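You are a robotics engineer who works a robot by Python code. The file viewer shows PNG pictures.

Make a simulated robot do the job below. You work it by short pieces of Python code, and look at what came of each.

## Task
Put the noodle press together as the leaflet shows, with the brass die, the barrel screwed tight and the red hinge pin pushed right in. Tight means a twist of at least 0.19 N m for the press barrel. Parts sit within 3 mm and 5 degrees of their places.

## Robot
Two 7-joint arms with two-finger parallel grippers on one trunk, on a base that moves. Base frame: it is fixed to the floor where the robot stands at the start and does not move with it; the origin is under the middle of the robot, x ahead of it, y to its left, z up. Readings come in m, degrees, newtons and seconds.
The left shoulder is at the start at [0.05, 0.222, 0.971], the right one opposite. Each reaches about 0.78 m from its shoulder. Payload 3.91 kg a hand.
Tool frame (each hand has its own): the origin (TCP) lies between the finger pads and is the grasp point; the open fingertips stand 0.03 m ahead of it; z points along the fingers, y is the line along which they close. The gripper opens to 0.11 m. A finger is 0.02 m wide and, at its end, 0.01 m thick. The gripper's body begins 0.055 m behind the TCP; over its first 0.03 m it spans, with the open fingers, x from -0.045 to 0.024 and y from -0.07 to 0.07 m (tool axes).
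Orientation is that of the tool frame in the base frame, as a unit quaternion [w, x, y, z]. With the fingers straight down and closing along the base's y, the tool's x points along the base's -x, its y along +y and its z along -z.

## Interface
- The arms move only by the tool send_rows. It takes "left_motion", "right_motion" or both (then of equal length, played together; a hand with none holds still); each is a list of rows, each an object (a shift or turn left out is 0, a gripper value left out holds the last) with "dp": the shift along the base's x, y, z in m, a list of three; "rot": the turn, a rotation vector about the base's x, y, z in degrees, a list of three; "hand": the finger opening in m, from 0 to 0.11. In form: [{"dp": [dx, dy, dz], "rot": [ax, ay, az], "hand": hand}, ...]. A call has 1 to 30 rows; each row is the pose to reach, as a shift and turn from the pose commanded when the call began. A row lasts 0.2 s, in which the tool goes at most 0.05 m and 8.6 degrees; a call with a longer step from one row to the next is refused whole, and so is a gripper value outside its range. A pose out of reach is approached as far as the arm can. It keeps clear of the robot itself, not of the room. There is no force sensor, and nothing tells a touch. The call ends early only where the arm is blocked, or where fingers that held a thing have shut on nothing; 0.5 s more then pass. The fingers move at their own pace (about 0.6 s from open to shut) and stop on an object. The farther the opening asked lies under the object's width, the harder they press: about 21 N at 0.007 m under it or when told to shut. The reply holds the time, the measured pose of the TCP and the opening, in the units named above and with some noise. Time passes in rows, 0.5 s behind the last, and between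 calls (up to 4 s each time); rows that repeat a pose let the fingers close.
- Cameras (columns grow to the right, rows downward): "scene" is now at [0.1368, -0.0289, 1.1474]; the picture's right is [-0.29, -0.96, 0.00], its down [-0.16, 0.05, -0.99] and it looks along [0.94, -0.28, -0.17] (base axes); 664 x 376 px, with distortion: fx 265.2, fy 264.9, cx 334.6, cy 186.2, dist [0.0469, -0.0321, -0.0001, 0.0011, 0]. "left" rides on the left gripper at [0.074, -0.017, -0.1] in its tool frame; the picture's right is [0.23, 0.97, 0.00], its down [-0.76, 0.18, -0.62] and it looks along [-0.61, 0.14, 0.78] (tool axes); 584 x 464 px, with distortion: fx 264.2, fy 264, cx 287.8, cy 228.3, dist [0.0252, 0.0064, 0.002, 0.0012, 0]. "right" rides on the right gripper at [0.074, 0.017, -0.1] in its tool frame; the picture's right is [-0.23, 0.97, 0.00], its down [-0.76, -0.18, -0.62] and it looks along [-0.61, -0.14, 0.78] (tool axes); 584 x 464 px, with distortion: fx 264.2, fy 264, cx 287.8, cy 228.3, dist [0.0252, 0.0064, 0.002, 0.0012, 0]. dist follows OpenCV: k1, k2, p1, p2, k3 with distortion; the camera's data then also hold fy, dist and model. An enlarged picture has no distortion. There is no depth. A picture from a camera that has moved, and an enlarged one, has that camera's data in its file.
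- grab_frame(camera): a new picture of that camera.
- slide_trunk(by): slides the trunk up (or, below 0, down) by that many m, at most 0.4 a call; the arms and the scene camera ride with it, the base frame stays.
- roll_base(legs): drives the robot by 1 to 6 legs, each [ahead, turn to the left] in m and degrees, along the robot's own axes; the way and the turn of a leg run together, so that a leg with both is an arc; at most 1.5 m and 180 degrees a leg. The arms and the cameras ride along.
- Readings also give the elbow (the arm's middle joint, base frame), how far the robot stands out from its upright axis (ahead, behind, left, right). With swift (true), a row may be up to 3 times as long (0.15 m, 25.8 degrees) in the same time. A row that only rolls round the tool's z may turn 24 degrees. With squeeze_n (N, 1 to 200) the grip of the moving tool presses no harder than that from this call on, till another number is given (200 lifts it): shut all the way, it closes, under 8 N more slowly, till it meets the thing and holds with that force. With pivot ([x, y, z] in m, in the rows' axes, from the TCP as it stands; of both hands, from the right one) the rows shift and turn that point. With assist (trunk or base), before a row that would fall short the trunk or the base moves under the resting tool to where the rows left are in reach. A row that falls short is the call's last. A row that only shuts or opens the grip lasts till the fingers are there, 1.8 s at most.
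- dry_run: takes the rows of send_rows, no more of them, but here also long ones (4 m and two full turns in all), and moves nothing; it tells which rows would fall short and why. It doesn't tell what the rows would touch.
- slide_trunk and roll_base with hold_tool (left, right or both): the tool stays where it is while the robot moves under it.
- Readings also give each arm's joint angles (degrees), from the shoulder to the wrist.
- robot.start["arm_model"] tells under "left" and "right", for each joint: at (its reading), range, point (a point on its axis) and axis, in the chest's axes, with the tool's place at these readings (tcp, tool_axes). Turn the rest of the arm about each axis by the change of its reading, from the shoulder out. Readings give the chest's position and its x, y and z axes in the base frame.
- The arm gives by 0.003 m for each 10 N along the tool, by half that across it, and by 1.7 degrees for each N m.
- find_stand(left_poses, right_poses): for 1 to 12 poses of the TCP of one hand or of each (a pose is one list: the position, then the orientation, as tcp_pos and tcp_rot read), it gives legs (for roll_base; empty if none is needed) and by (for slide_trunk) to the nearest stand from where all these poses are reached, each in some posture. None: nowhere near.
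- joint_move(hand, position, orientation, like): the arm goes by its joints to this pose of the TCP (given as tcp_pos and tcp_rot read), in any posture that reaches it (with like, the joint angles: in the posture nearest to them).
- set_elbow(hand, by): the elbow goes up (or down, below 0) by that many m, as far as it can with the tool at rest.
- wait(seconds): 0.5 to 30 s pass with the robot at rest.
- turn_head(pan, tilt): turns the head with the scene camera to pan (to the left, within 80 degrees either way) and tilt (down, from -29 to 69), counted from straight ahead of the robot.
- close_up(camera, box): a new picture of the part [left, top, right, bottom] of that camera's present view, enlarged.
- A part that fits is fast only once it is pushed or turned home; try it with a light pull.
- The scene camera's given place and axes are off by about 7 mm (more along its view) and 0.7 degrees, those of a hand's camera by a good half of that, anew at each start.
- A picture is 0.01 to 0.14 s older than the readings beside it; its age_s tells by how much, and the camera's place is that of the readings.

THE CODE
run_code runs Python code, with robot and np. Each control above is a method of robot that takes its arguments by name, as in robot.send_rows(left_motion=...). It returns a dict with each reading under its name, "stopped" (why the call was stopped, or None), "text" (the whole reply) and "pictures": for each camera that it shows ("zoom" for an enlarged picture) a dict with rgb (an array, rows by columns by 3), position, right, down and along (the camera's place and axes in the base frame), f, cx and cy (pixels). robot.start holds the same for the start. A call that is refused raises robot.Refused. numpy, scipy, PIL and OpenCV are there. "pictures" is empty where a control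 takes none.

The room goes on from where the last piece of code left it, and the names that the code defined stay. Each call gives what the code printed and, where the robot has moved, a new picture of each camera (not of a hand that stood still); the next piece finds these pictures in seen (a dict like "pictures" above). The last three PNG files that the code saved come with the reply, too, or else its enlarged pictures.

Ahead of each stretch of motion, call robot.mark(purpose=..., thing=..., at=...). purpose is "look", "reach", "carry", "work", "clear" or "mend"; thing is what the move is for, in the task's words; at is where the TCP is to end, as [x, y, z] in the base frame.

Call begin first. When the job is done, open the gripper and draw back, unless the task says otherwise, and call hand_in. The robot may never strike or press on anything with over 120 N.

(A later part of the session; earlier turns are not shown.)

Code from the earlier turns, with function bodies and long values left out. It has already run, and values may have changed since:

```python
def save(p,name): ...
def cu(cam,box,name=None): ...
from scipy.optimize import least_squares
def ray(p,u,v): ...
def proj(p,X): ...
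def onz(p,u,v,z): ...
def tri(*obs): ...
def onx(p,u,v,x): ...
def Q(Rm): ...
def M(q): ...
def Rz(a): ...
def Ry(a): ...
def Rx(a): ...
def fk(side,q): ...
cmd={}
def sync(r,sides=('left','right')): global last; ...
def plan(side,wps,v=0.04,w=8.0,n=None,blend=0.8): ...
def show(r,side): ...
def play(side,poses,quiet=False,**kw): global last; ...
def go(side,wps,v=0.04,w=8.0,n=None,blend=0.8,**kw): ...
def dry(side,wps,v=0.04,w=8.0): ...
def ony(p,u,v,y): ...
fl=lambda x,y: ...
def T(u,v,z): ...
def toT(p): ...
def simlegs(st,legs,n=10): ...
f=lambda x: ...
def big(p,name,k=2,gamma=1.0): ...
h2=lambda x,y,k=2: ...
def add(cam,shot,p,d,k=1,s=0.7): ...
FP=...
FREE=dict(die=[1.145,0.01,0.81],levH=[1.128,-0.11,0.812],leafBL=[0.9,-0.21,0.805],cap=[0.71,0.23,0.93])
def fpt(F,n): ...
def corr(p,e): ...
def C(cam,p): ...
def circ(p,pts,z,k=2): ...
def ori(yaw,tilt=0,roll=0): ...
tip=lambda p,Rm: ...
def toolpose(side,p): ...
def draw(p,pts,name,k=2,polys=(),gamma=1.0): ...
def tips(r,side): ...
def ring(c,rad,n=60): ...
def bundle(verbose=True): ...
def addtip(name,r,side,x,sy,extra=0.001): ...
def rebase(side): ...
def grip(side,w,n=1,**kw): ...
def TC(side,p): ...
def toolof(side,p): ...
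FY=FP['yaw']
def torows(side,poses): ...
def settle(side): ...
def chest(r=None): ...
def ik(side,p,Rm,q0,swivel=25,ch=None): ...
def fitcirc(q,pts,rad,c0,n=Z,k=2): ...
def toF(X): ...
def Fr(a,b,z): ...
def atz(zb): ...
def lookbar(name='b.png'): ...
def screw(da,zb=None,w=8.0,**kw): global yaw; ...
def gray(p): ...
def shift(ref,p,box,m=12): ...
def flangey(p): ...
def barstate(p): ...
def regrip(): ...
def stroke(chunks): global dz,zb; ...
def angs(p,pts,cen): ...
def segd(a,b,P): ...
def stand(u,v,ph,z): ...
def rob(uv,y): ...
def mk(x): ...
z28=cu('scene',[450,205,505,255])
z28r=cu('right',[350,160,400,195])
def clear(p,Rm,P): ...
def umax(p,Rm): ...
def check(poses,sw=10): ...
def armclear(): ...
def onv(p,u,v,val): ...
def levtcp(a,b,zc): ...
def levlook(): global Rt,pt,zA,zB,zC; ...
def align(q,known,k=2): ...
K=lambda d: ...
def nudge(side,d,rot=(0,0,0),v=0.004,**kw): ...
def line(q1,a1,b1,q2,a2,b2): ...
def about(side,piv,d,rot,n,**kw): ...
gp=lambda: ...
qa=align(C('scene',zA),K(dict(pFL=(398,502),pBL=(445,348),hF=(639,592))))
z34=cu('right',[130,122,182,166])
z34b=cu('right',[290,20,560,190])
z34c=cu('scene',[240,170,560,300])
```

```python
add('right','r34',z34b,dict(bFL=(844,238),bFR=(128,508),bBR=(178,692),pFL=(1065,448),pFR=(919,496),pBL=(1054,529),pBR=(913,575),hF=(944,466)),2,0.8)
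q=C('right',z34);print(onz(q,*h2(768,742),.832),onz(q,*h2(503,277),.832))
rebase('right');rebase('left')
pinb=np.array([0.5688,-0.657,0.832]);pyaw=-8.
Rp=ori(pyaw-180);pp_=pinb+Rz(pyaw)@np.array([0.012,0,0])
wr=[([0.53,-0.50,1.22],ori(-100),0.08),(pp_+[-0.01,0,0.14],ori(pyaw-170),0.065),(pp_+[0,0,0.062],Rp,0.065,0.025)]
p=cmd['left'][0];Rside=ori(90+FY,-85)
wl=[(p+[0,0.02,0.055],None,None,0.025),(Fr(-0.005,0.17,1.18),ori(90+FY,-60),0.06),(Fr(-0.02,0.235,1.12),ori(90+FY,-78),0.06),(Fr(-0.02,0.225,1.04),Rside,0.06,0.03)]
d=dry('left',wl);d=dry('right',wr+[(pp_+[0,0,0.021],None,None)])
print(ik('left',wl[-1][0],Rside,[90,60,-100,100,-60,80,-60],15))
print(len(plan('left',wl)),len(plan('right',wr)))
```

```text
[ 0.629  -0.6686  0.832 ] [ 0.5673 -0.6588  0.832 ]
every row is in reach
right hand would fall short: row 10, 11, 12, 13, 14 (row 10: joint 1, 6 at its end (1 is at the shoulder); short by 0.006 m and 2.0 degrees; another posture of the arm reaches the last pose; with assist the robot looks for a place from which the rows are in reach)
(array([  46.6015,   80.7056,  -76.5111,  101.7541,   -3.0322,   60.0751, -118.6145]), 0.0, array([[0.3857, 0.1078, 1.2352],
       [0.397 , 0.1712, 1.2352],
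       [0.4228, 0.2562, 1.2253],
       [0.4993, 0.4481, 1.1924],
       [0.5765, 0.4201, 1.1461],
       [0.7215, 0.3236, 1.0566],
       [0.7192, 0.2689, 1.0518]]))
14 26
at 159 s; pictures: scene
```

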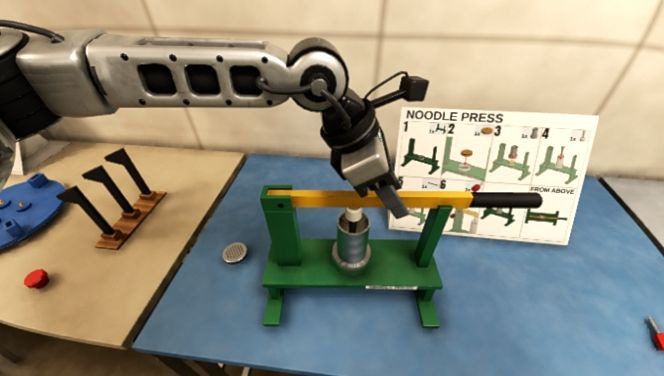

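```python
pinb=np.array([0.568,-0.658,0.832]);pyaw=-8.5;Rp=ori(pyaw-180);pp_=pinb+Rz(pyaw)@np.array([0.012,0,0])
ok=False
for w1,w2 in[(([0.62,-0.40,1.22],-70),([0.60,-0.58,1.08],-130)),(([0.58,-0.34,1.20],-60),([0.57,-0.56,1.06],-125))]:
    wr=[(w1[0],ori(w1[1]),0.09),(w2[0],ori(w2[1]),0.075),(pp_+[-0.003,0.005,0.13],ori(pyaw-170),0.065),(pp_+[0,0,0.062],Rp,0.065,0.025)]
    d=dry('right',wr+[(pp_+[0,0,0.021],None,None)])
    if 'every row' in d['text']: ok=True;break
if ok:
    pr=plan('right',wr,blend=1.5);plf=plan('left',wl,n=18,blend=1.0);plf+= [plf[-1]]*(len(pr)-len(plf))
    LV=np.array([Fr(0,b,1.092) for b in np.linspace(-.275,.138,60)])
    print(min(clear(p,Rm,LV) for p,Rm,h in pr),[round(float(clear(p,Rm,LV)),3) for p,Rm,h in plf[:18]])
    robot.mark(purpose='reach',thing='red hinge pin',at=[float(x) for x in pp_+[0,0,0.021]])
    r=robot.send_rows(left_motion=torows('left',plf),right_motion=torows('right',pr));last=r
    cmd['left']=list(plf[-1]);cmd['right']=list(pr[-1]);show(r,'left');show(r,'right')
    pt,Rt=settle('right')
    z35=cu('right',[180,90,400,250]);big(z35,'a.png',gamma=0.8)
```

```text
every row is in reach
0.10695457889747198 [0.0, 0.004, 0.019, 0.03, 0.037, 0.042, 0.046, 0.05, 0.055, 0.057, 0.054, 0.054, 0.058, 0.062, 0.062, 0.061, 0.066, 0.07]
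t 164.6 left [0.7133 0.1315 1.0407] err mm [-0.2 -3.   0.7] deg [0.11 0.15 0.21] grip 0.059 q [  60.1   81.2  -91.1  102.6   -0.1   59.2 -120.4] elbow [0.5044 0.4462 1.1995] chest z 1.2328 
t 164.6 right [ 0.579  -0.6608  0.8951] err mm [-0.9 -1.   1.1] deg [0.02 0.23 0.24] grip 0.0652 q [  94.9   77.4 -127.4   72.9  -78.2   59.5   -9.9] elbow [ 0.3465 -0.5633  1.2244] chest z 1.2328 
  at rest [ 0.5799 -0.6599  0.8952] err mm [ 0.  -0.1  1.2] deg [-0.02  0.16  0.17]
at 165 s; pictures: scene, right, left, a.png
```

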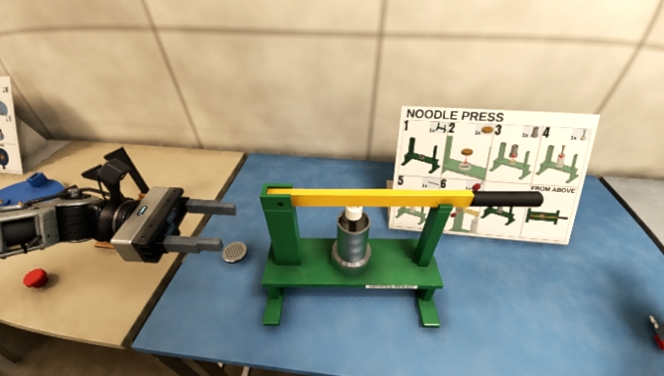

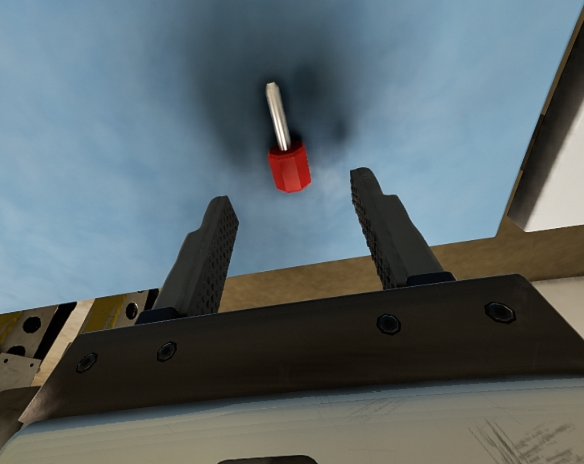

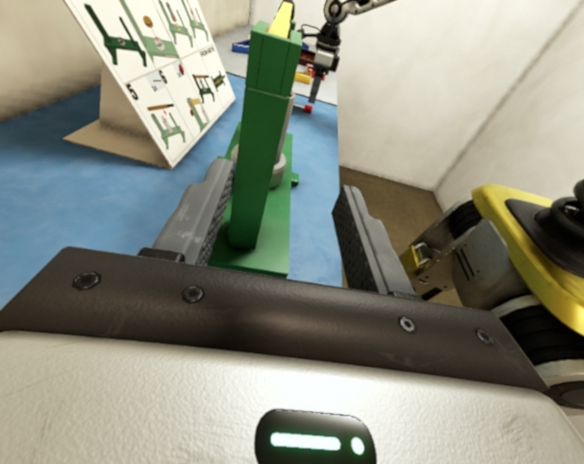

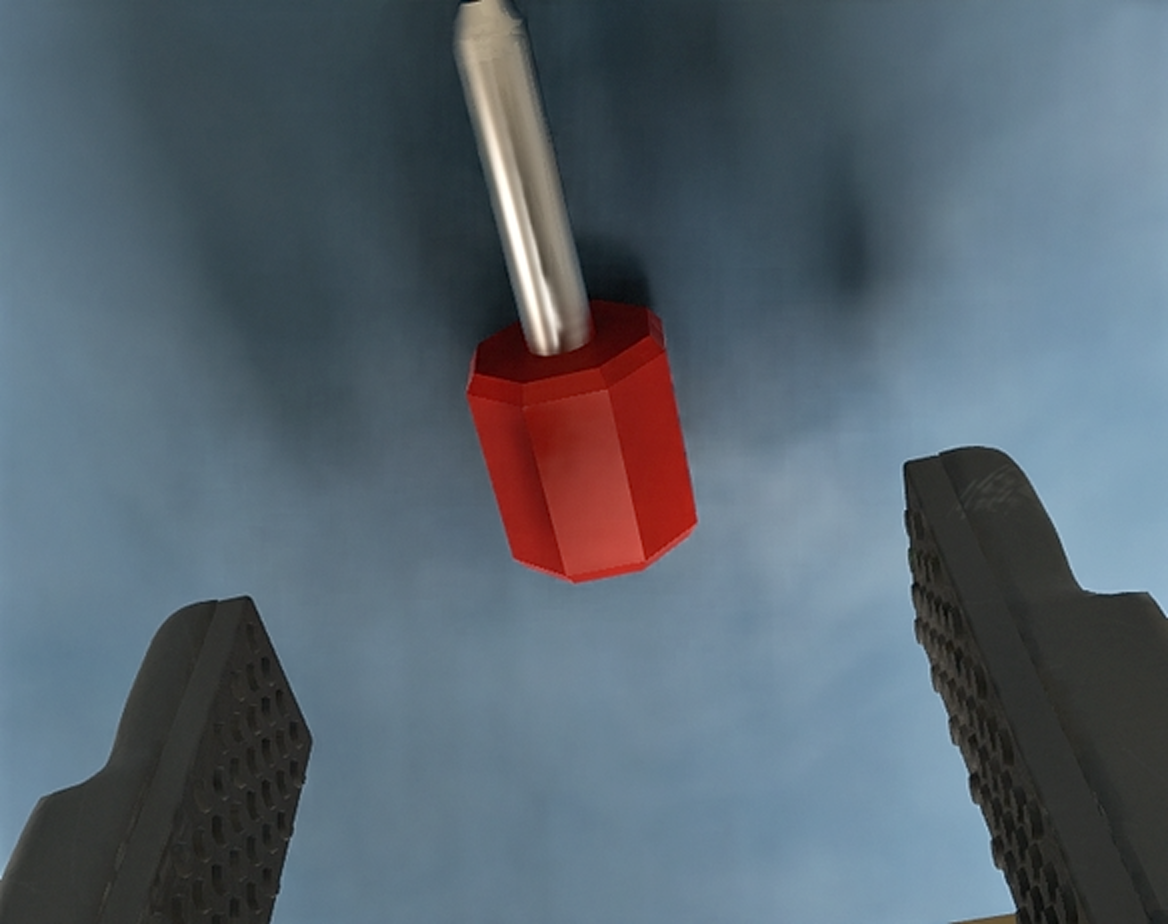

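```python
P35=dict(seen)
rr=dict(right_tcp_pos=pt,right_tcp_rot=Q(Rt),right_grip_width=last['right_grip_width'])
addtip('rA',rr,'right',.0105,-1);addtip('rB',rr,'right',.0105,1)
FREE.update(k1=np.array([.594,-.657,.843]),k2=np.array([.593,-.667,.843]),k3=np.array([.571,-.653,.843]),k4=np.array([.57,-.663,.843]))
add('right','r35',z35,dict(rA=(248,595),rB=(904,463),k1=(524,407),k2=(609,389),k3=(562,574),k4=(644,563)),2)
add('right','r34',z34,dict(k1=(607,487),k2=(543,503),k3=(505,313),k4=(440,327)),2,1.5)
bundle()
```

```text
{'x': 0.724, 'y': -0.0908, 'yaw': -2.466, 'hd': 0.0498, 'bl': 0.1595, 'br': -0.1595, 'zb': 0.9154, 'pd': 0.0142, 'pl': 0.1378, 'pr': 0.0941, 'zp': 1.0946, 'hb': 0.1099, 'hz': 1.079, 'sd': 0.0137, 'sl': -0.1229, 'sr': -0.1419, 'zs': 1.0768, 'zr': 0.9329}
die [1.1321 0.0119 0.8319] [0.0006 0.0004 0.001 ] 
levH [ 1.1114 -0.1105  0.8327] [0.0006 0.0005 0.0008] 
leafBL [ 0.8757 -0.2043  0.8206] [0.0022 0.0012 0.0027] 
cap [0.7009 0.2248 0.9404] [0.0009 0.0009 0.0014] 
t5L [1.1106 0.0523 0.8955] [0.0004 0.0003 0.0004] [ 0.0003  0.0001 -0.0001]
t5R [ 1.1049 -0.0265  0.8953] [0.0004 0.0003 0.0004] [-0.0003 -0.      0.    ]
levTF [ 1.1146 -0.0911  0.844 ] [0.0006 0.0005 0.0009] 
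levBF [ 1.1141 -0.0907  0.8212] [0.0006 0.0005 0.001 ] 
levTB [ 1.1268 -0.0929  0.8446] [0.0007 0.0006 0.001 ] 
rA [ 0.595  -0.6282  0.8652] [0.0004 0.0004 0.0005] [-0. -0.  0.]
rB [ 0.5853 -0.6947  0.8652] [0.0004 0.0004 0.0005] [-0.  0.  0.]
k1 [ 0.5943 -0.658   0.8417] [0.0006 0.0004 0.0014] 
k2 [ 0.5927 -0.6675  0.8411] [0.0006 0.0004 0.0015] 
k3 [ 0.5725 -0.6542  0.8415] [0.0007 0.0004 0.0013] 
k4 [ 0.5703 -0.6638  0.8411] [0.0007 0.0004 0.0013] 
scene [ 2.05 -4.39 -1.08  0.38 -0.08 -0.02] [0.79 0.89 0.78 0.07 0.07 0.07]
left [ 0.27 -0.28 -0.72 -0.08  0.14  0.03] [0.57 0.63 0.64 0.09 0.08 0.07]
right [-2.16 -5.65  1.78 -0.05  0.23 -0.28] [0.66 0.63 0.7  0.09 0.07 0.09]
s4 0.85 []; l4 0.78 []; r4 1.0 []; s1 0.74 []; s1 1.52 [('pFR', array([-3.1, -2.9]))]; l1 0.72 []; r1 0.75 []; s0 0.8 []; l0 0.72 []; s4 0.83 []; l4 0.67 []; l5 0.27 []; l5 0.15 []; s5 0.48 []; r33 0.2 []; s33 0.4 []; r34 0.75 []; r35 0.3 []; r34 1.0 [('k3', array([2.5, 0.3]))];
at 165 s; pictures: none, as the robot has not moved
```

```python
q=C('right',z35);k=[onz(q,*h2(*uv),0.8428) for uv in[(524,407),(609,389),(562,574),(644,563)]]
hc=np.mean(k,0);dv=k[0]+k[1]-k[2]-k[3];print(hc,np.degrees(np.arctan2(dv[1],dv[0])))
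tp=onz(q,*h2(488,25),0.8315);dv=tp-hc;pyaw=np.degrees(np.arctan2(dv[1],dv[0]));print(tp,pyaw)
Rp=ori(pyaw-180);g=hc-Rz(pyaw)@np.array([0.001,0,0]);g[2]=0.853
cmd['right'][0]=pt.copy();cmd['right'][1]=Rt
r=go('right',[(g+[0,0,0.012],Rp,0.055,0.016),(g,Rp,0.05,0.008)])
pt,Rt=settle('right')
z36=cu('right',[180,60,400,250]);draw(TC('right',z36),[np.array([0.001,0,0.0102]),np.array([0.05,0,0.0215])],'a.png',gamma=0.8)
z36l=cu('left',[285,80,345,125]);big(z36l,'b.png')
```

```text
[ 0.5833 -0.661   0.8428] -9.762027961633542
[ 0.6295 -0.668   0.8315] -8.713068513006107
t 166.0 right [ 0.5814 -0.6603  0.8534] err mm [-0.9  0.5  0.4] deg [ 0.08 -0.47 -0.23] grip 0.0511 q [  86.3   72.8 -127.3   67.2  -72.4   52.1  -12.6] elbow [ 0.3719 -0.5616  1.2126] chest z 1.2328 
  at rest [ 0.5802 -0.6607  0.8527] err mm [-2.   0.1 -0.3] deg [-0.05 -0.43 -0.24]
at 166 s; pictures: scene, right, a.png, b.png
```

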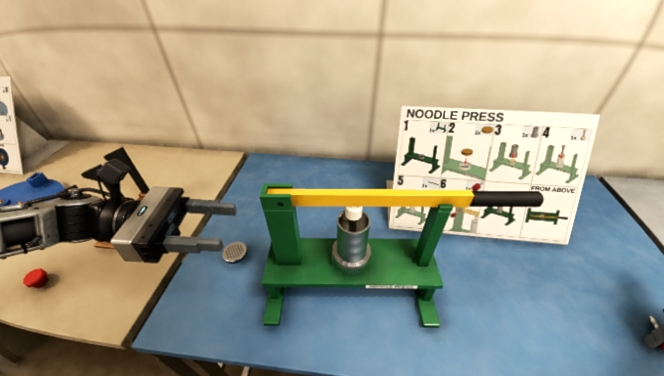

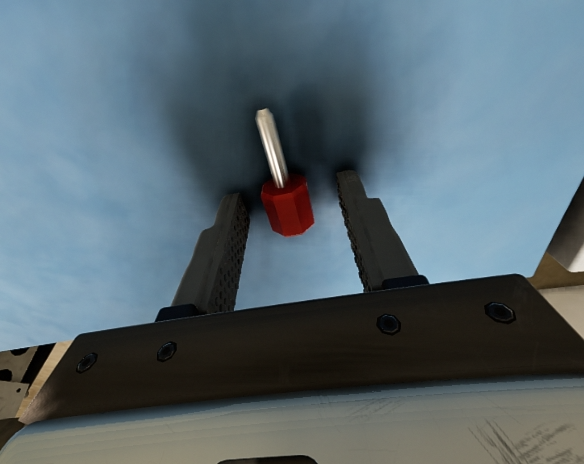

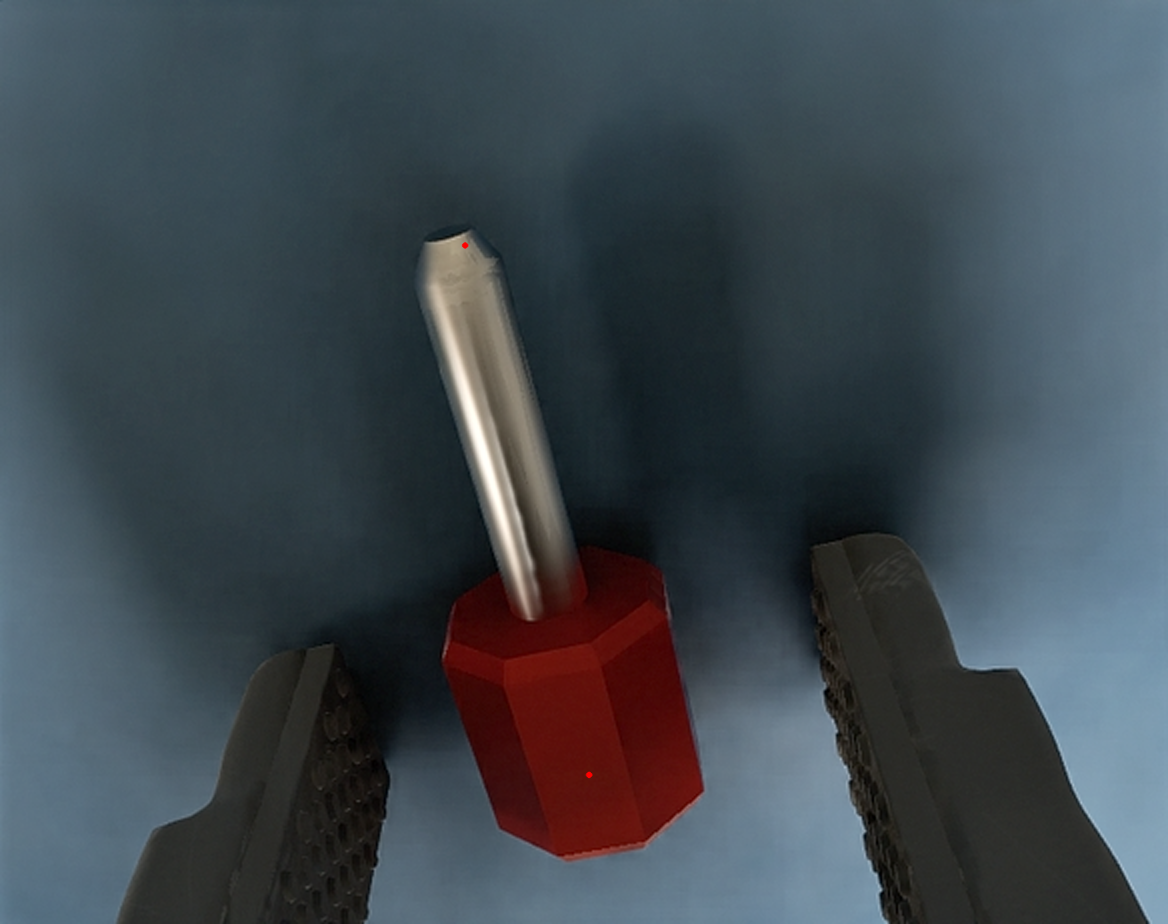

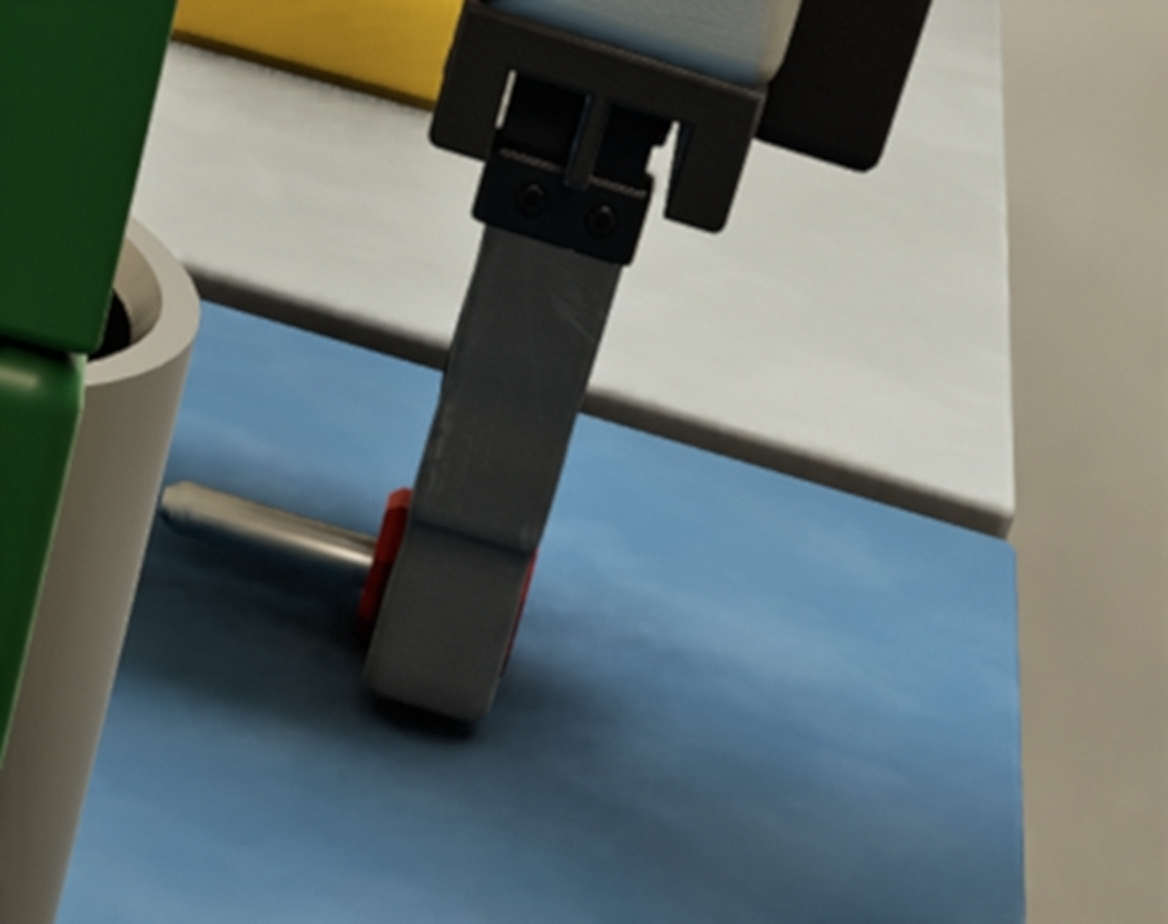

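```python
r=grip('right',0.0)
pt,Rt=settle('right');z37=cu('right',[180,60,400,250]);big(z37,'c.png',gamma=0.8);Rgr=Rt.copy();pgr=pt.copy()
tip_t=np.array([0.051,0,0.021])
Ri=ori(FP['yaw']-180)
tg=Fr(-0.0142-0.011,0.11,1.079)-Ri@tip_t
p=cmd['right'][0]
wr=[(p+[0,0.01,0.07],None,None,0.03),([0.585,-0.48,1.11],ori(-186),None),([0.61,-0.10,1.12],Ri,None),(tg+[-0.02,0,0.003],Ri,None,0.03),(tg,Ri,None,0.012)]
d=dry('right',wr+[(tg+[0.05,0,0],None,None)])
pr=plan('right',wr,blend=1.2);print(min(clear(p,Rm,LV) for p,Rm,h in pr),len(pr))
if 'every row' in d['text'] and 0.02<r['right_grip_width']<0.027:
    robot.mark(purpose='carry',thing='red hinge pin',at=[float(x) for x in tg])
    r=play('right',pr)
    def pinlook():
        global pt,Rt,zA,zB,zC
        pt,Rt=settle('right');print('tip by readings',toF(pt+Rt@tip_t))
        zA=cu('scene',[240,170,325,240]);big(zA,'a.png',gamma=0.7)
        zB=cu('right',[190,10,370,240]);big(zB,'b.png',gamma=0.7)
        zC=cu('left',[240,10,400,125]);big(zC,'c.png',gamma=0.7)
    pinlook()
```

```text
t 166.8 right [ 0.5817 -0.6603  0.8533] err mm [-0.6  0.5  0.3] deg [-0.01 -0.11 -0.23] grip 0.0222 q [  86.2   72.5 -127.3   66.8  -72.3   52.5  -12.6] elbow [ 0.3713 -0.5617  1.212 ] chest z 1.2328 
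  at rest [ 0.5806 -0.6601  0.8523] err mm [-1.7  0.7 -0.7] deg [ 0.11  0.   -0.23]
every row is in reach
0.0640609082412274 26
t 172.4 right [0.6517 0.022  1.0989] err mm [-0.9 -0.3 -1.1] deg [ 0.    0.11 -0.17] grip 0.0221 q [108.9  -7.  -97.2  89.4 -70.8  81.2  86.2] elbow [ 0.603  -0.2562  1.3294] chest z 1.2349 
  at rest [0.652  0.0225 1.1   ] err mm [-0.6  0.1 -0. ] deg [-0.12  0.08 -0.16]
tip by readings [-0.0258  0.1099  1.0789]
at 172 s; pictures: scene, right, a.png, b.png, c.png
```

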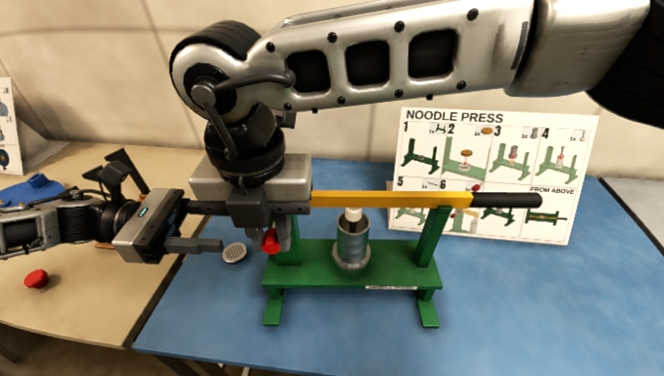

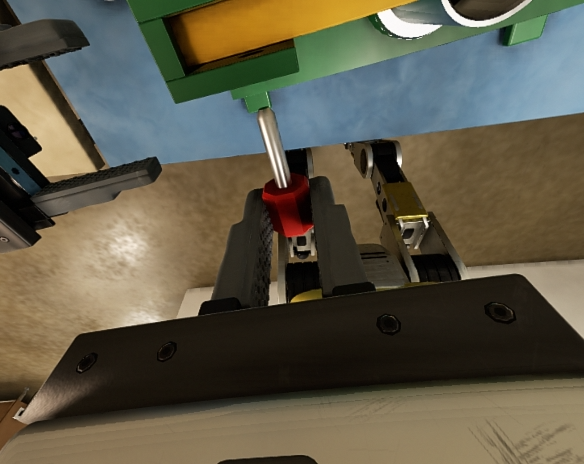

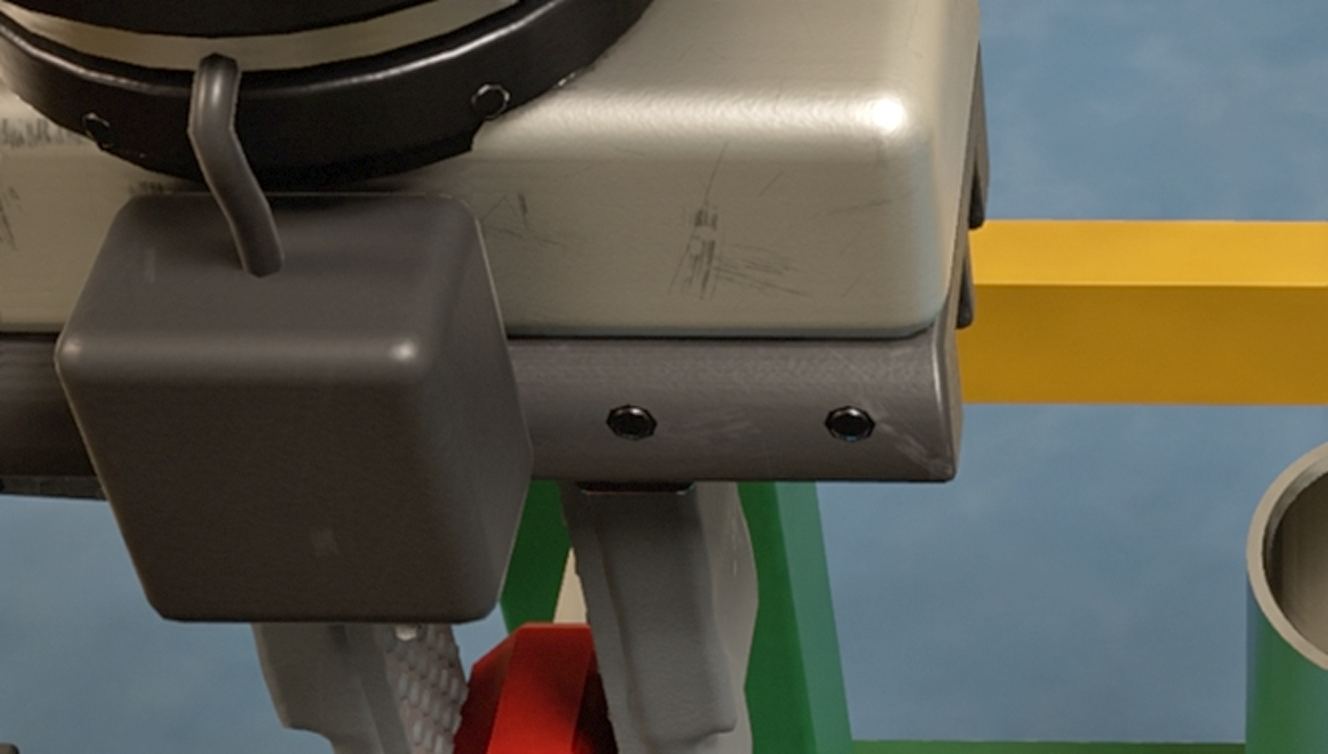

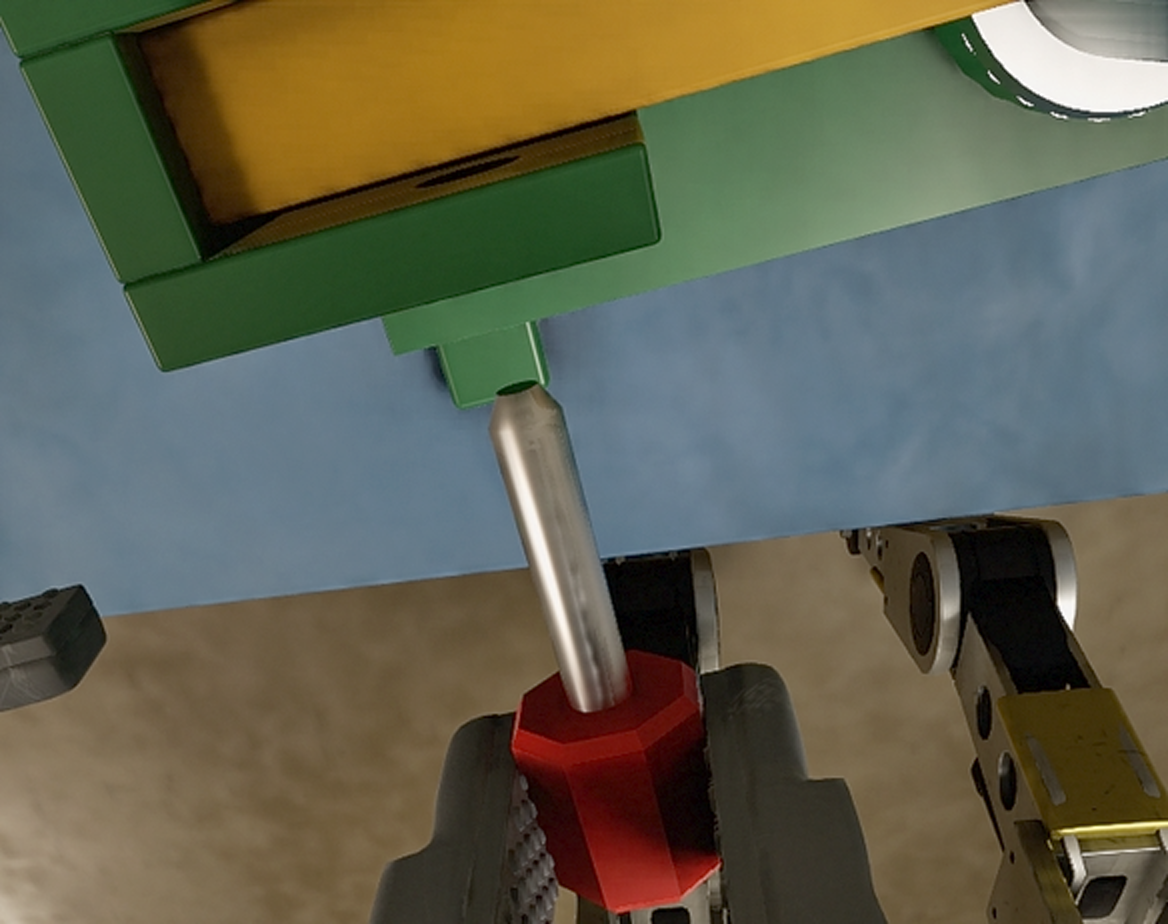

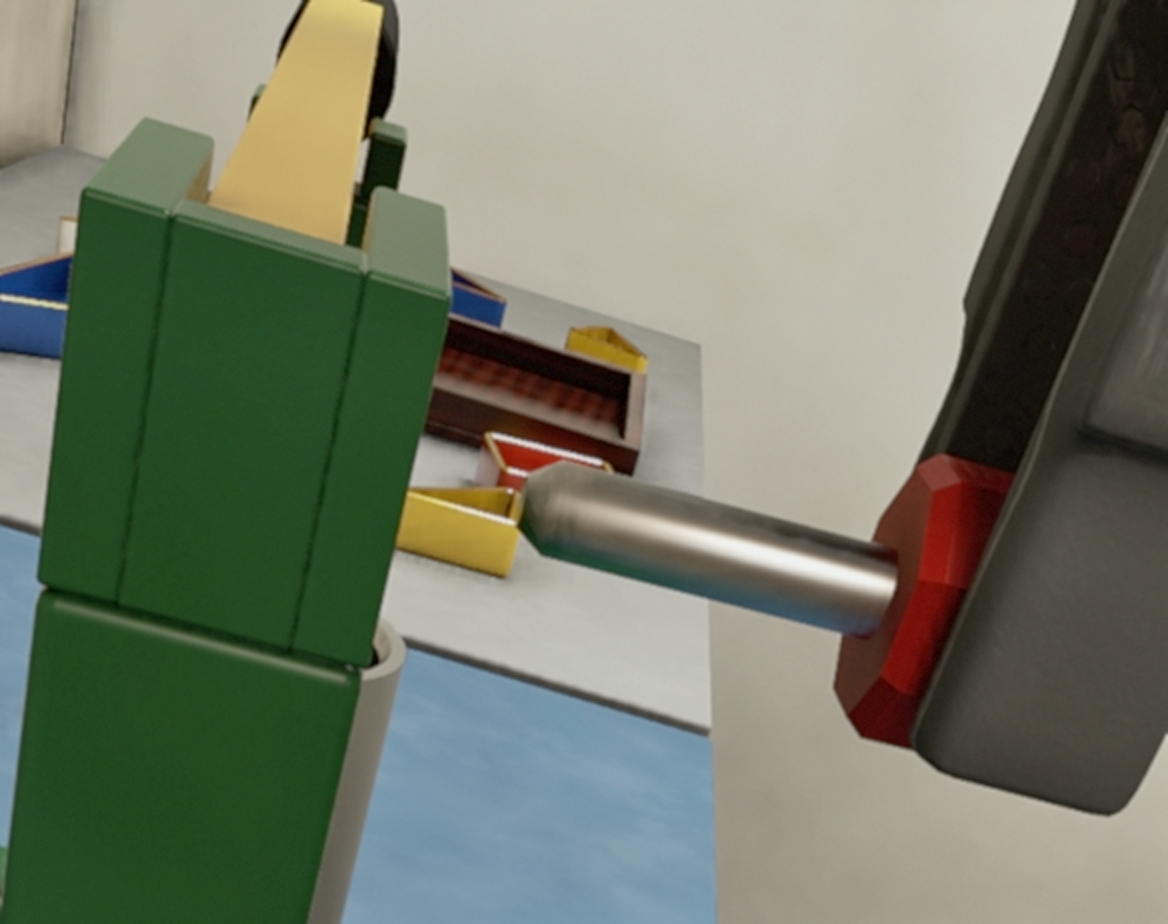

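```python
def align3(q,known,k=2):
    X=np.array([x for x,_ in known]);uv=np.array([h2(*u,k) for _,u in known])
    s=least_squares(lambda e:np.r_[(proj(corr(q,e),X)-uv).ravel()/0.8,e/np.array([1.5,1.5,1.5,.15,.15,.15])],np.zeros(6));print('   align',s.x.round(2),np.abs(s.fun[:-6]).max().round(1));return corr(q,s.x)
def axisplane(q,l1,l2):
    ns=[]
    for a,b in(l1,l2):
        o,d=ray(q,*h2(*a));_,e=ray(q,*h2(*b));n=np.cross(d,e);ns.append(n/np.linalg.norm(n))
    n=ns[0]+ns[1];n/=np.linalg.norm(n);return n,n@o
def pinaxis(qb,qc,B,Cc):
    n1,c1=axisplane(qb,*B);n2,c2=axisplane(qc,*Cc);aa=Rz(FP['yaw'])[:,0]
    P=[toF(np.linalg.solve(np.array([n1,n2,aa]),[c1,c2,aa@Fr(a,0,0)])) for a in(-0.06,-0.025,-0.014)]
    dv=P[2]-P[0];print(P,'yaw',np.degrees(dv[1]/dv[0]),'pitch',np.degrees(dv[2]/dv[0]));return P
qb=align3(C('right',zB),K(dict(pFL=(161,372),pFR=(662,241),bFL=(394,355))))
qc=align3(C('left',zC),K(dict(pFL=(451,296),pFR=(444,206),pBL=(80,190),pBR=(145,117))))
BL_=(((490,432),(566,697)),((564,410),(632,690)))
P=pinaxis(qb,qc,BL_,(((565,462),(895,550)),((547,556),(855,637))))
X,e=tri((qb,*h2(517,388)),(qc,*h2(522,502)));print('tip',toF(X),e)
def ona(q,uv,a):
    o,d=ray(q,*h2(*uv));aa=Rz(FP['yaw'])[:,0];return toF(o+d*(aa@Fr(a,0,0)-aa@o)/(aa@d))
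print('inner hole',ona(qb,(468,173),-0.0073),'seam',ona(qc,(370,668),-0.0142))
print('lever end',toF(onz(qb,*h2(213,223),1.0906)),toF(onz(qb,*h2(138,40),1.0906)),'wall',toF(onz(qb,*h2(202,260),1.0946)))
```

```text
align [-0.46 -0.31  1.41 -0.07  0.08  0.02] 0.4
   align [ 0.39  0.66  1.71 -0.08 -0.12 -0.05] 1.5
[array([-0.06  ,  0.1109,  1.077 ]), array([-0.025 ,  0.1108,  1.0767]), array([-0.014 ,  0.1108,  1.0766])] yaw -0.11289472893938723 pitch -0.5587289000658893
tip [-0.0264  0.1109  1.0766] [1.5840564243883032e-05, 1.584056424378732e-05]
inner hole [-0.0073  0.1096  1.0809] seam [-0.0142  0.1435  1.069 ]
lever end [-0.0053  0.1299  1.0906] [0.007  0.13   1.0906] wall [-0.0072  0.1305  1.0946]
at 172 s; pictures: none, as the robot has not moved
```

```python
def onb(q,uv,b):
    o,d=ray(q,*h2(*uv));aa=Rz(FP['yaw'])[:,1];return toF(o+d*(aa@Fr(0,b,0)-aa@o)/(aa@d))
print([onb(qc,uv,0.1378) for uv in[(451,296),(370,668),(80,190),(38,582)]])
print([ona(qa,uv,-0.0142) for uv in[(600,503),(639,592),(600,657),(639,565),(639,619),(602,592),(676,592)]])
Af=Rz(FP['yaw'])
tipc=lambda:cmd['right'][0]+cmd['right'][1]@tip_t
r=about('right',tipc(),[0.009,-0.0009,0.0024],[0,-0.5,0.1],3)
pinlook()
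```

```text
[array([-0.0142,  0.1378,  1.0946]), array([-0.0145,  0.1378,  1.0673]), array([0.0143, 0.1378, 1.0945]), array([0.0142, 0.1378, 1.0672])]
[array([-0.0142,  0.1125,  1.0945]), array([-0.0142,  0.1099,  1.0787]), array([-0.0142,  0.1166,  1.0665]), array([-0.0142,  0.1092,  1.0836]), array([-0.0142,  0.1105,  1.0737]), array([-0.0142,  0.1146,  1.0787]), array([-0.0142,  0.1052,  1.0787])]
t 173.3 right [0.6602 0.0202 1.1002] err mm [-1.2 -0.8 -1.8] deg [-0.1   0.04 -0.16] grip 0.0221 q [108.9  -7.  -97.4  88.3 -71.1  81.4  85.1] elbow [ 0.6009 -0.2614  1.3247] chest z 1.2349 
  at rest [0.6595 0.0215 1.1017] err mm [-1.8  0.5 -0.2] deg [-0.01  0.07 -0.31]
tip by readings [-0.0181  0.1092  1.0811]
at 173 s; pictures: scene, right, a.png, b.png, c.png
```

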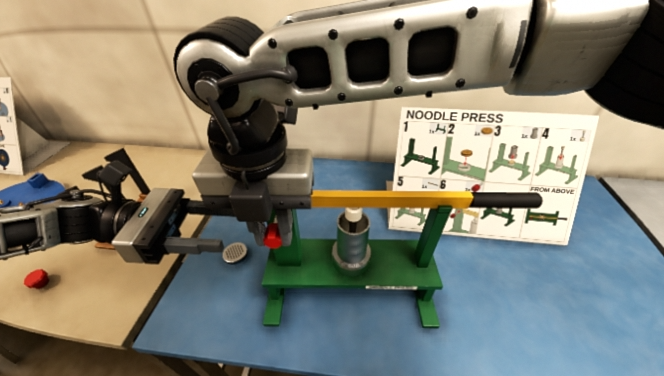

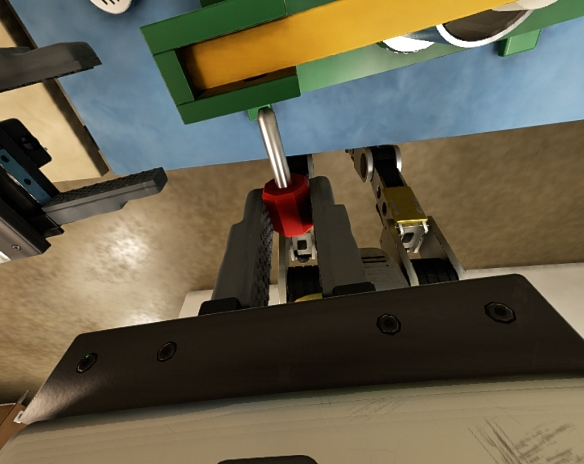

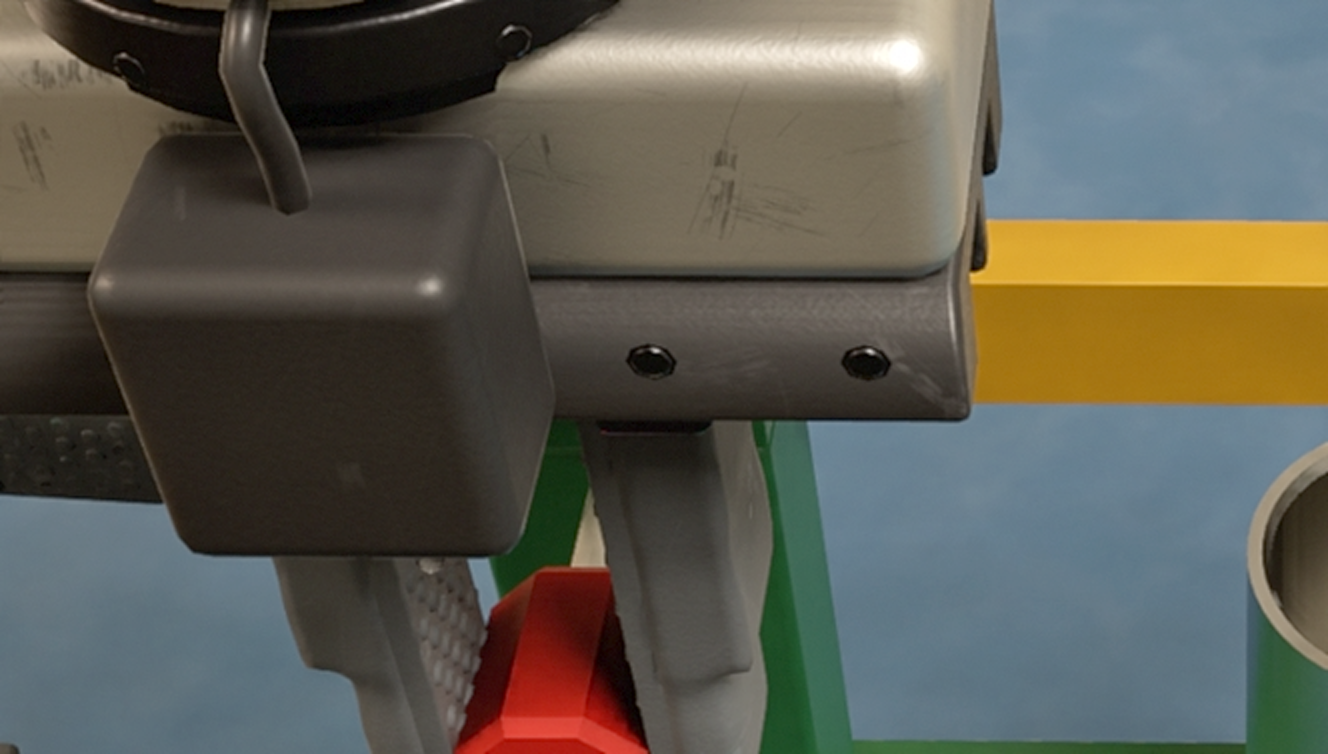

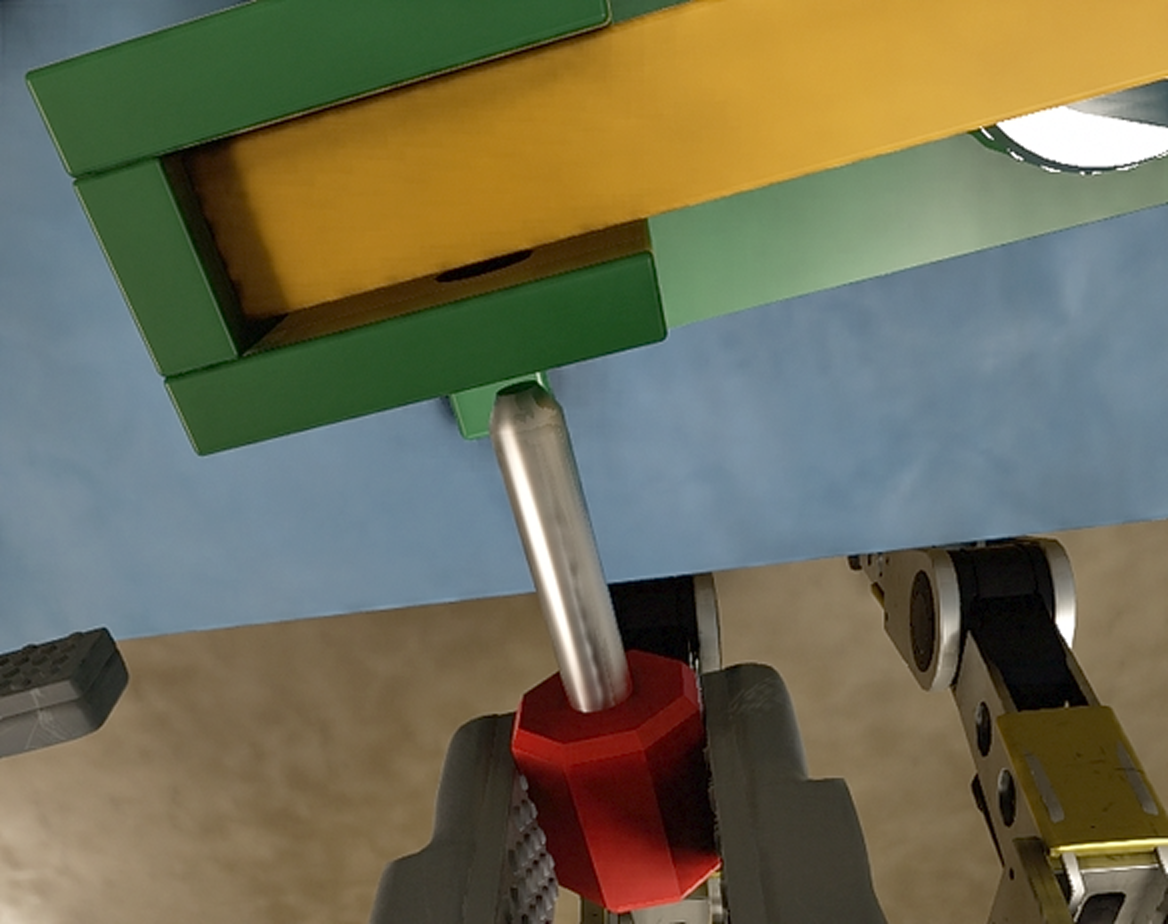

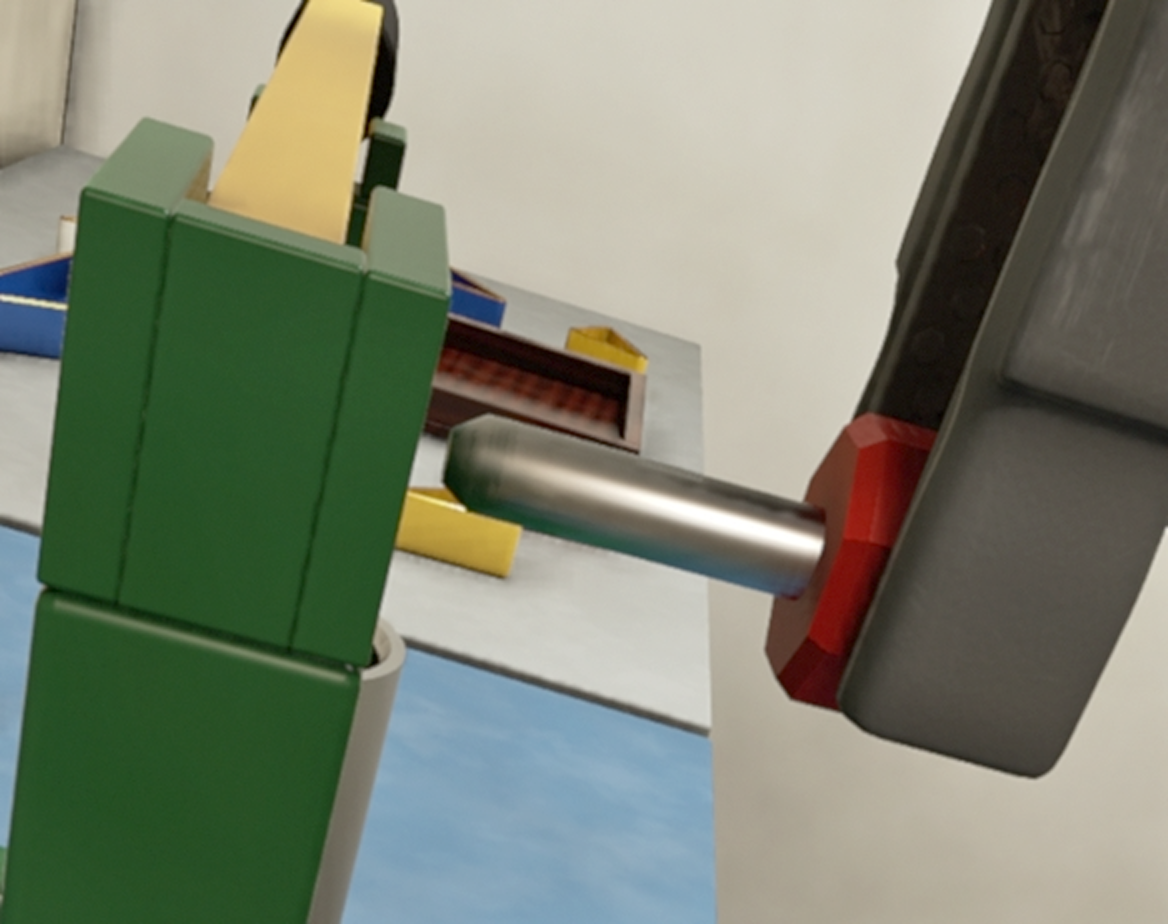

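```python
qb=align3(C('right',zB),K(dict(pFL=(200,456),pFR=(667,339),pBL=(24,75))))
KC=K(dict(pFL=(450,295),pFR=(444,205),pBL=(80,189),pBR=(145,116)))
qc=align3(C('left',zC),KC)
P=pinaxis(qb,qc,BL_,(((492,415),(824,509)),((470,510),(790,598))))
X,e=tri((qb,*h2(517,388)),(qc,*h2(446,455)));tp=toF(X);print('tip',tp,e)
db,dz_=0.11-tp[1],1.079-tp[2]
if max(abs(db),abs(dz_))<0.0015:
    robot.mark(purpose='work',thing='red hinge pin',at=[float(x) for x in Fr(-0.029,0.11,1.102)])
    p=cmd['right'][0]
    r=go('right',[(p+Af@np.array([0.003,db,dz_]),None,None,0.002),(p+Af@np.array([0.018,db,dz_]),None,None,0.004)],blend=0.2)
    pinlook()
```

```text
align [-0.16 -0.61  2.16 -0.03  0.04 -0.04] 1.6
   align [ 0.48  0.82  1.52 -0.1  -0.13 -0.07] 1.6
[array([-0.06  ,  0.11  ,  1.0785]), array([-0.025 ,  0.11  ,  1.0785]), array([-0.014 ,  0.1099,  1.0785])] yaw -0.1367126197137883 pitch 0.003990298231033018
tip [-0.0186  0.1101  1.0784] [6.015116446025652e-05, 6.0151164460102865e-05]
t 175.2 right [0.6768 0.0194 1.1023] err mm [-2.6 -0.7 -0.2] deg [-0.1   0.04 -0.16] grip 0.0221 q [108.2  -7.4 -97.7  84.3 -71.3  82.2  81.6] elbow [ 0.604  -0.2555  1.3232] chest z 1.2349 
  at rest [0.6769 0.0206 1.1009] err mm [-2.5  0.4 -1.6] deg [-0.05  0.03 -0.28]
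tip by readings [-0.0007  0.1091  1.0803]
at 175 s; pictures: scene, right, a.png, b.png, c.png
```

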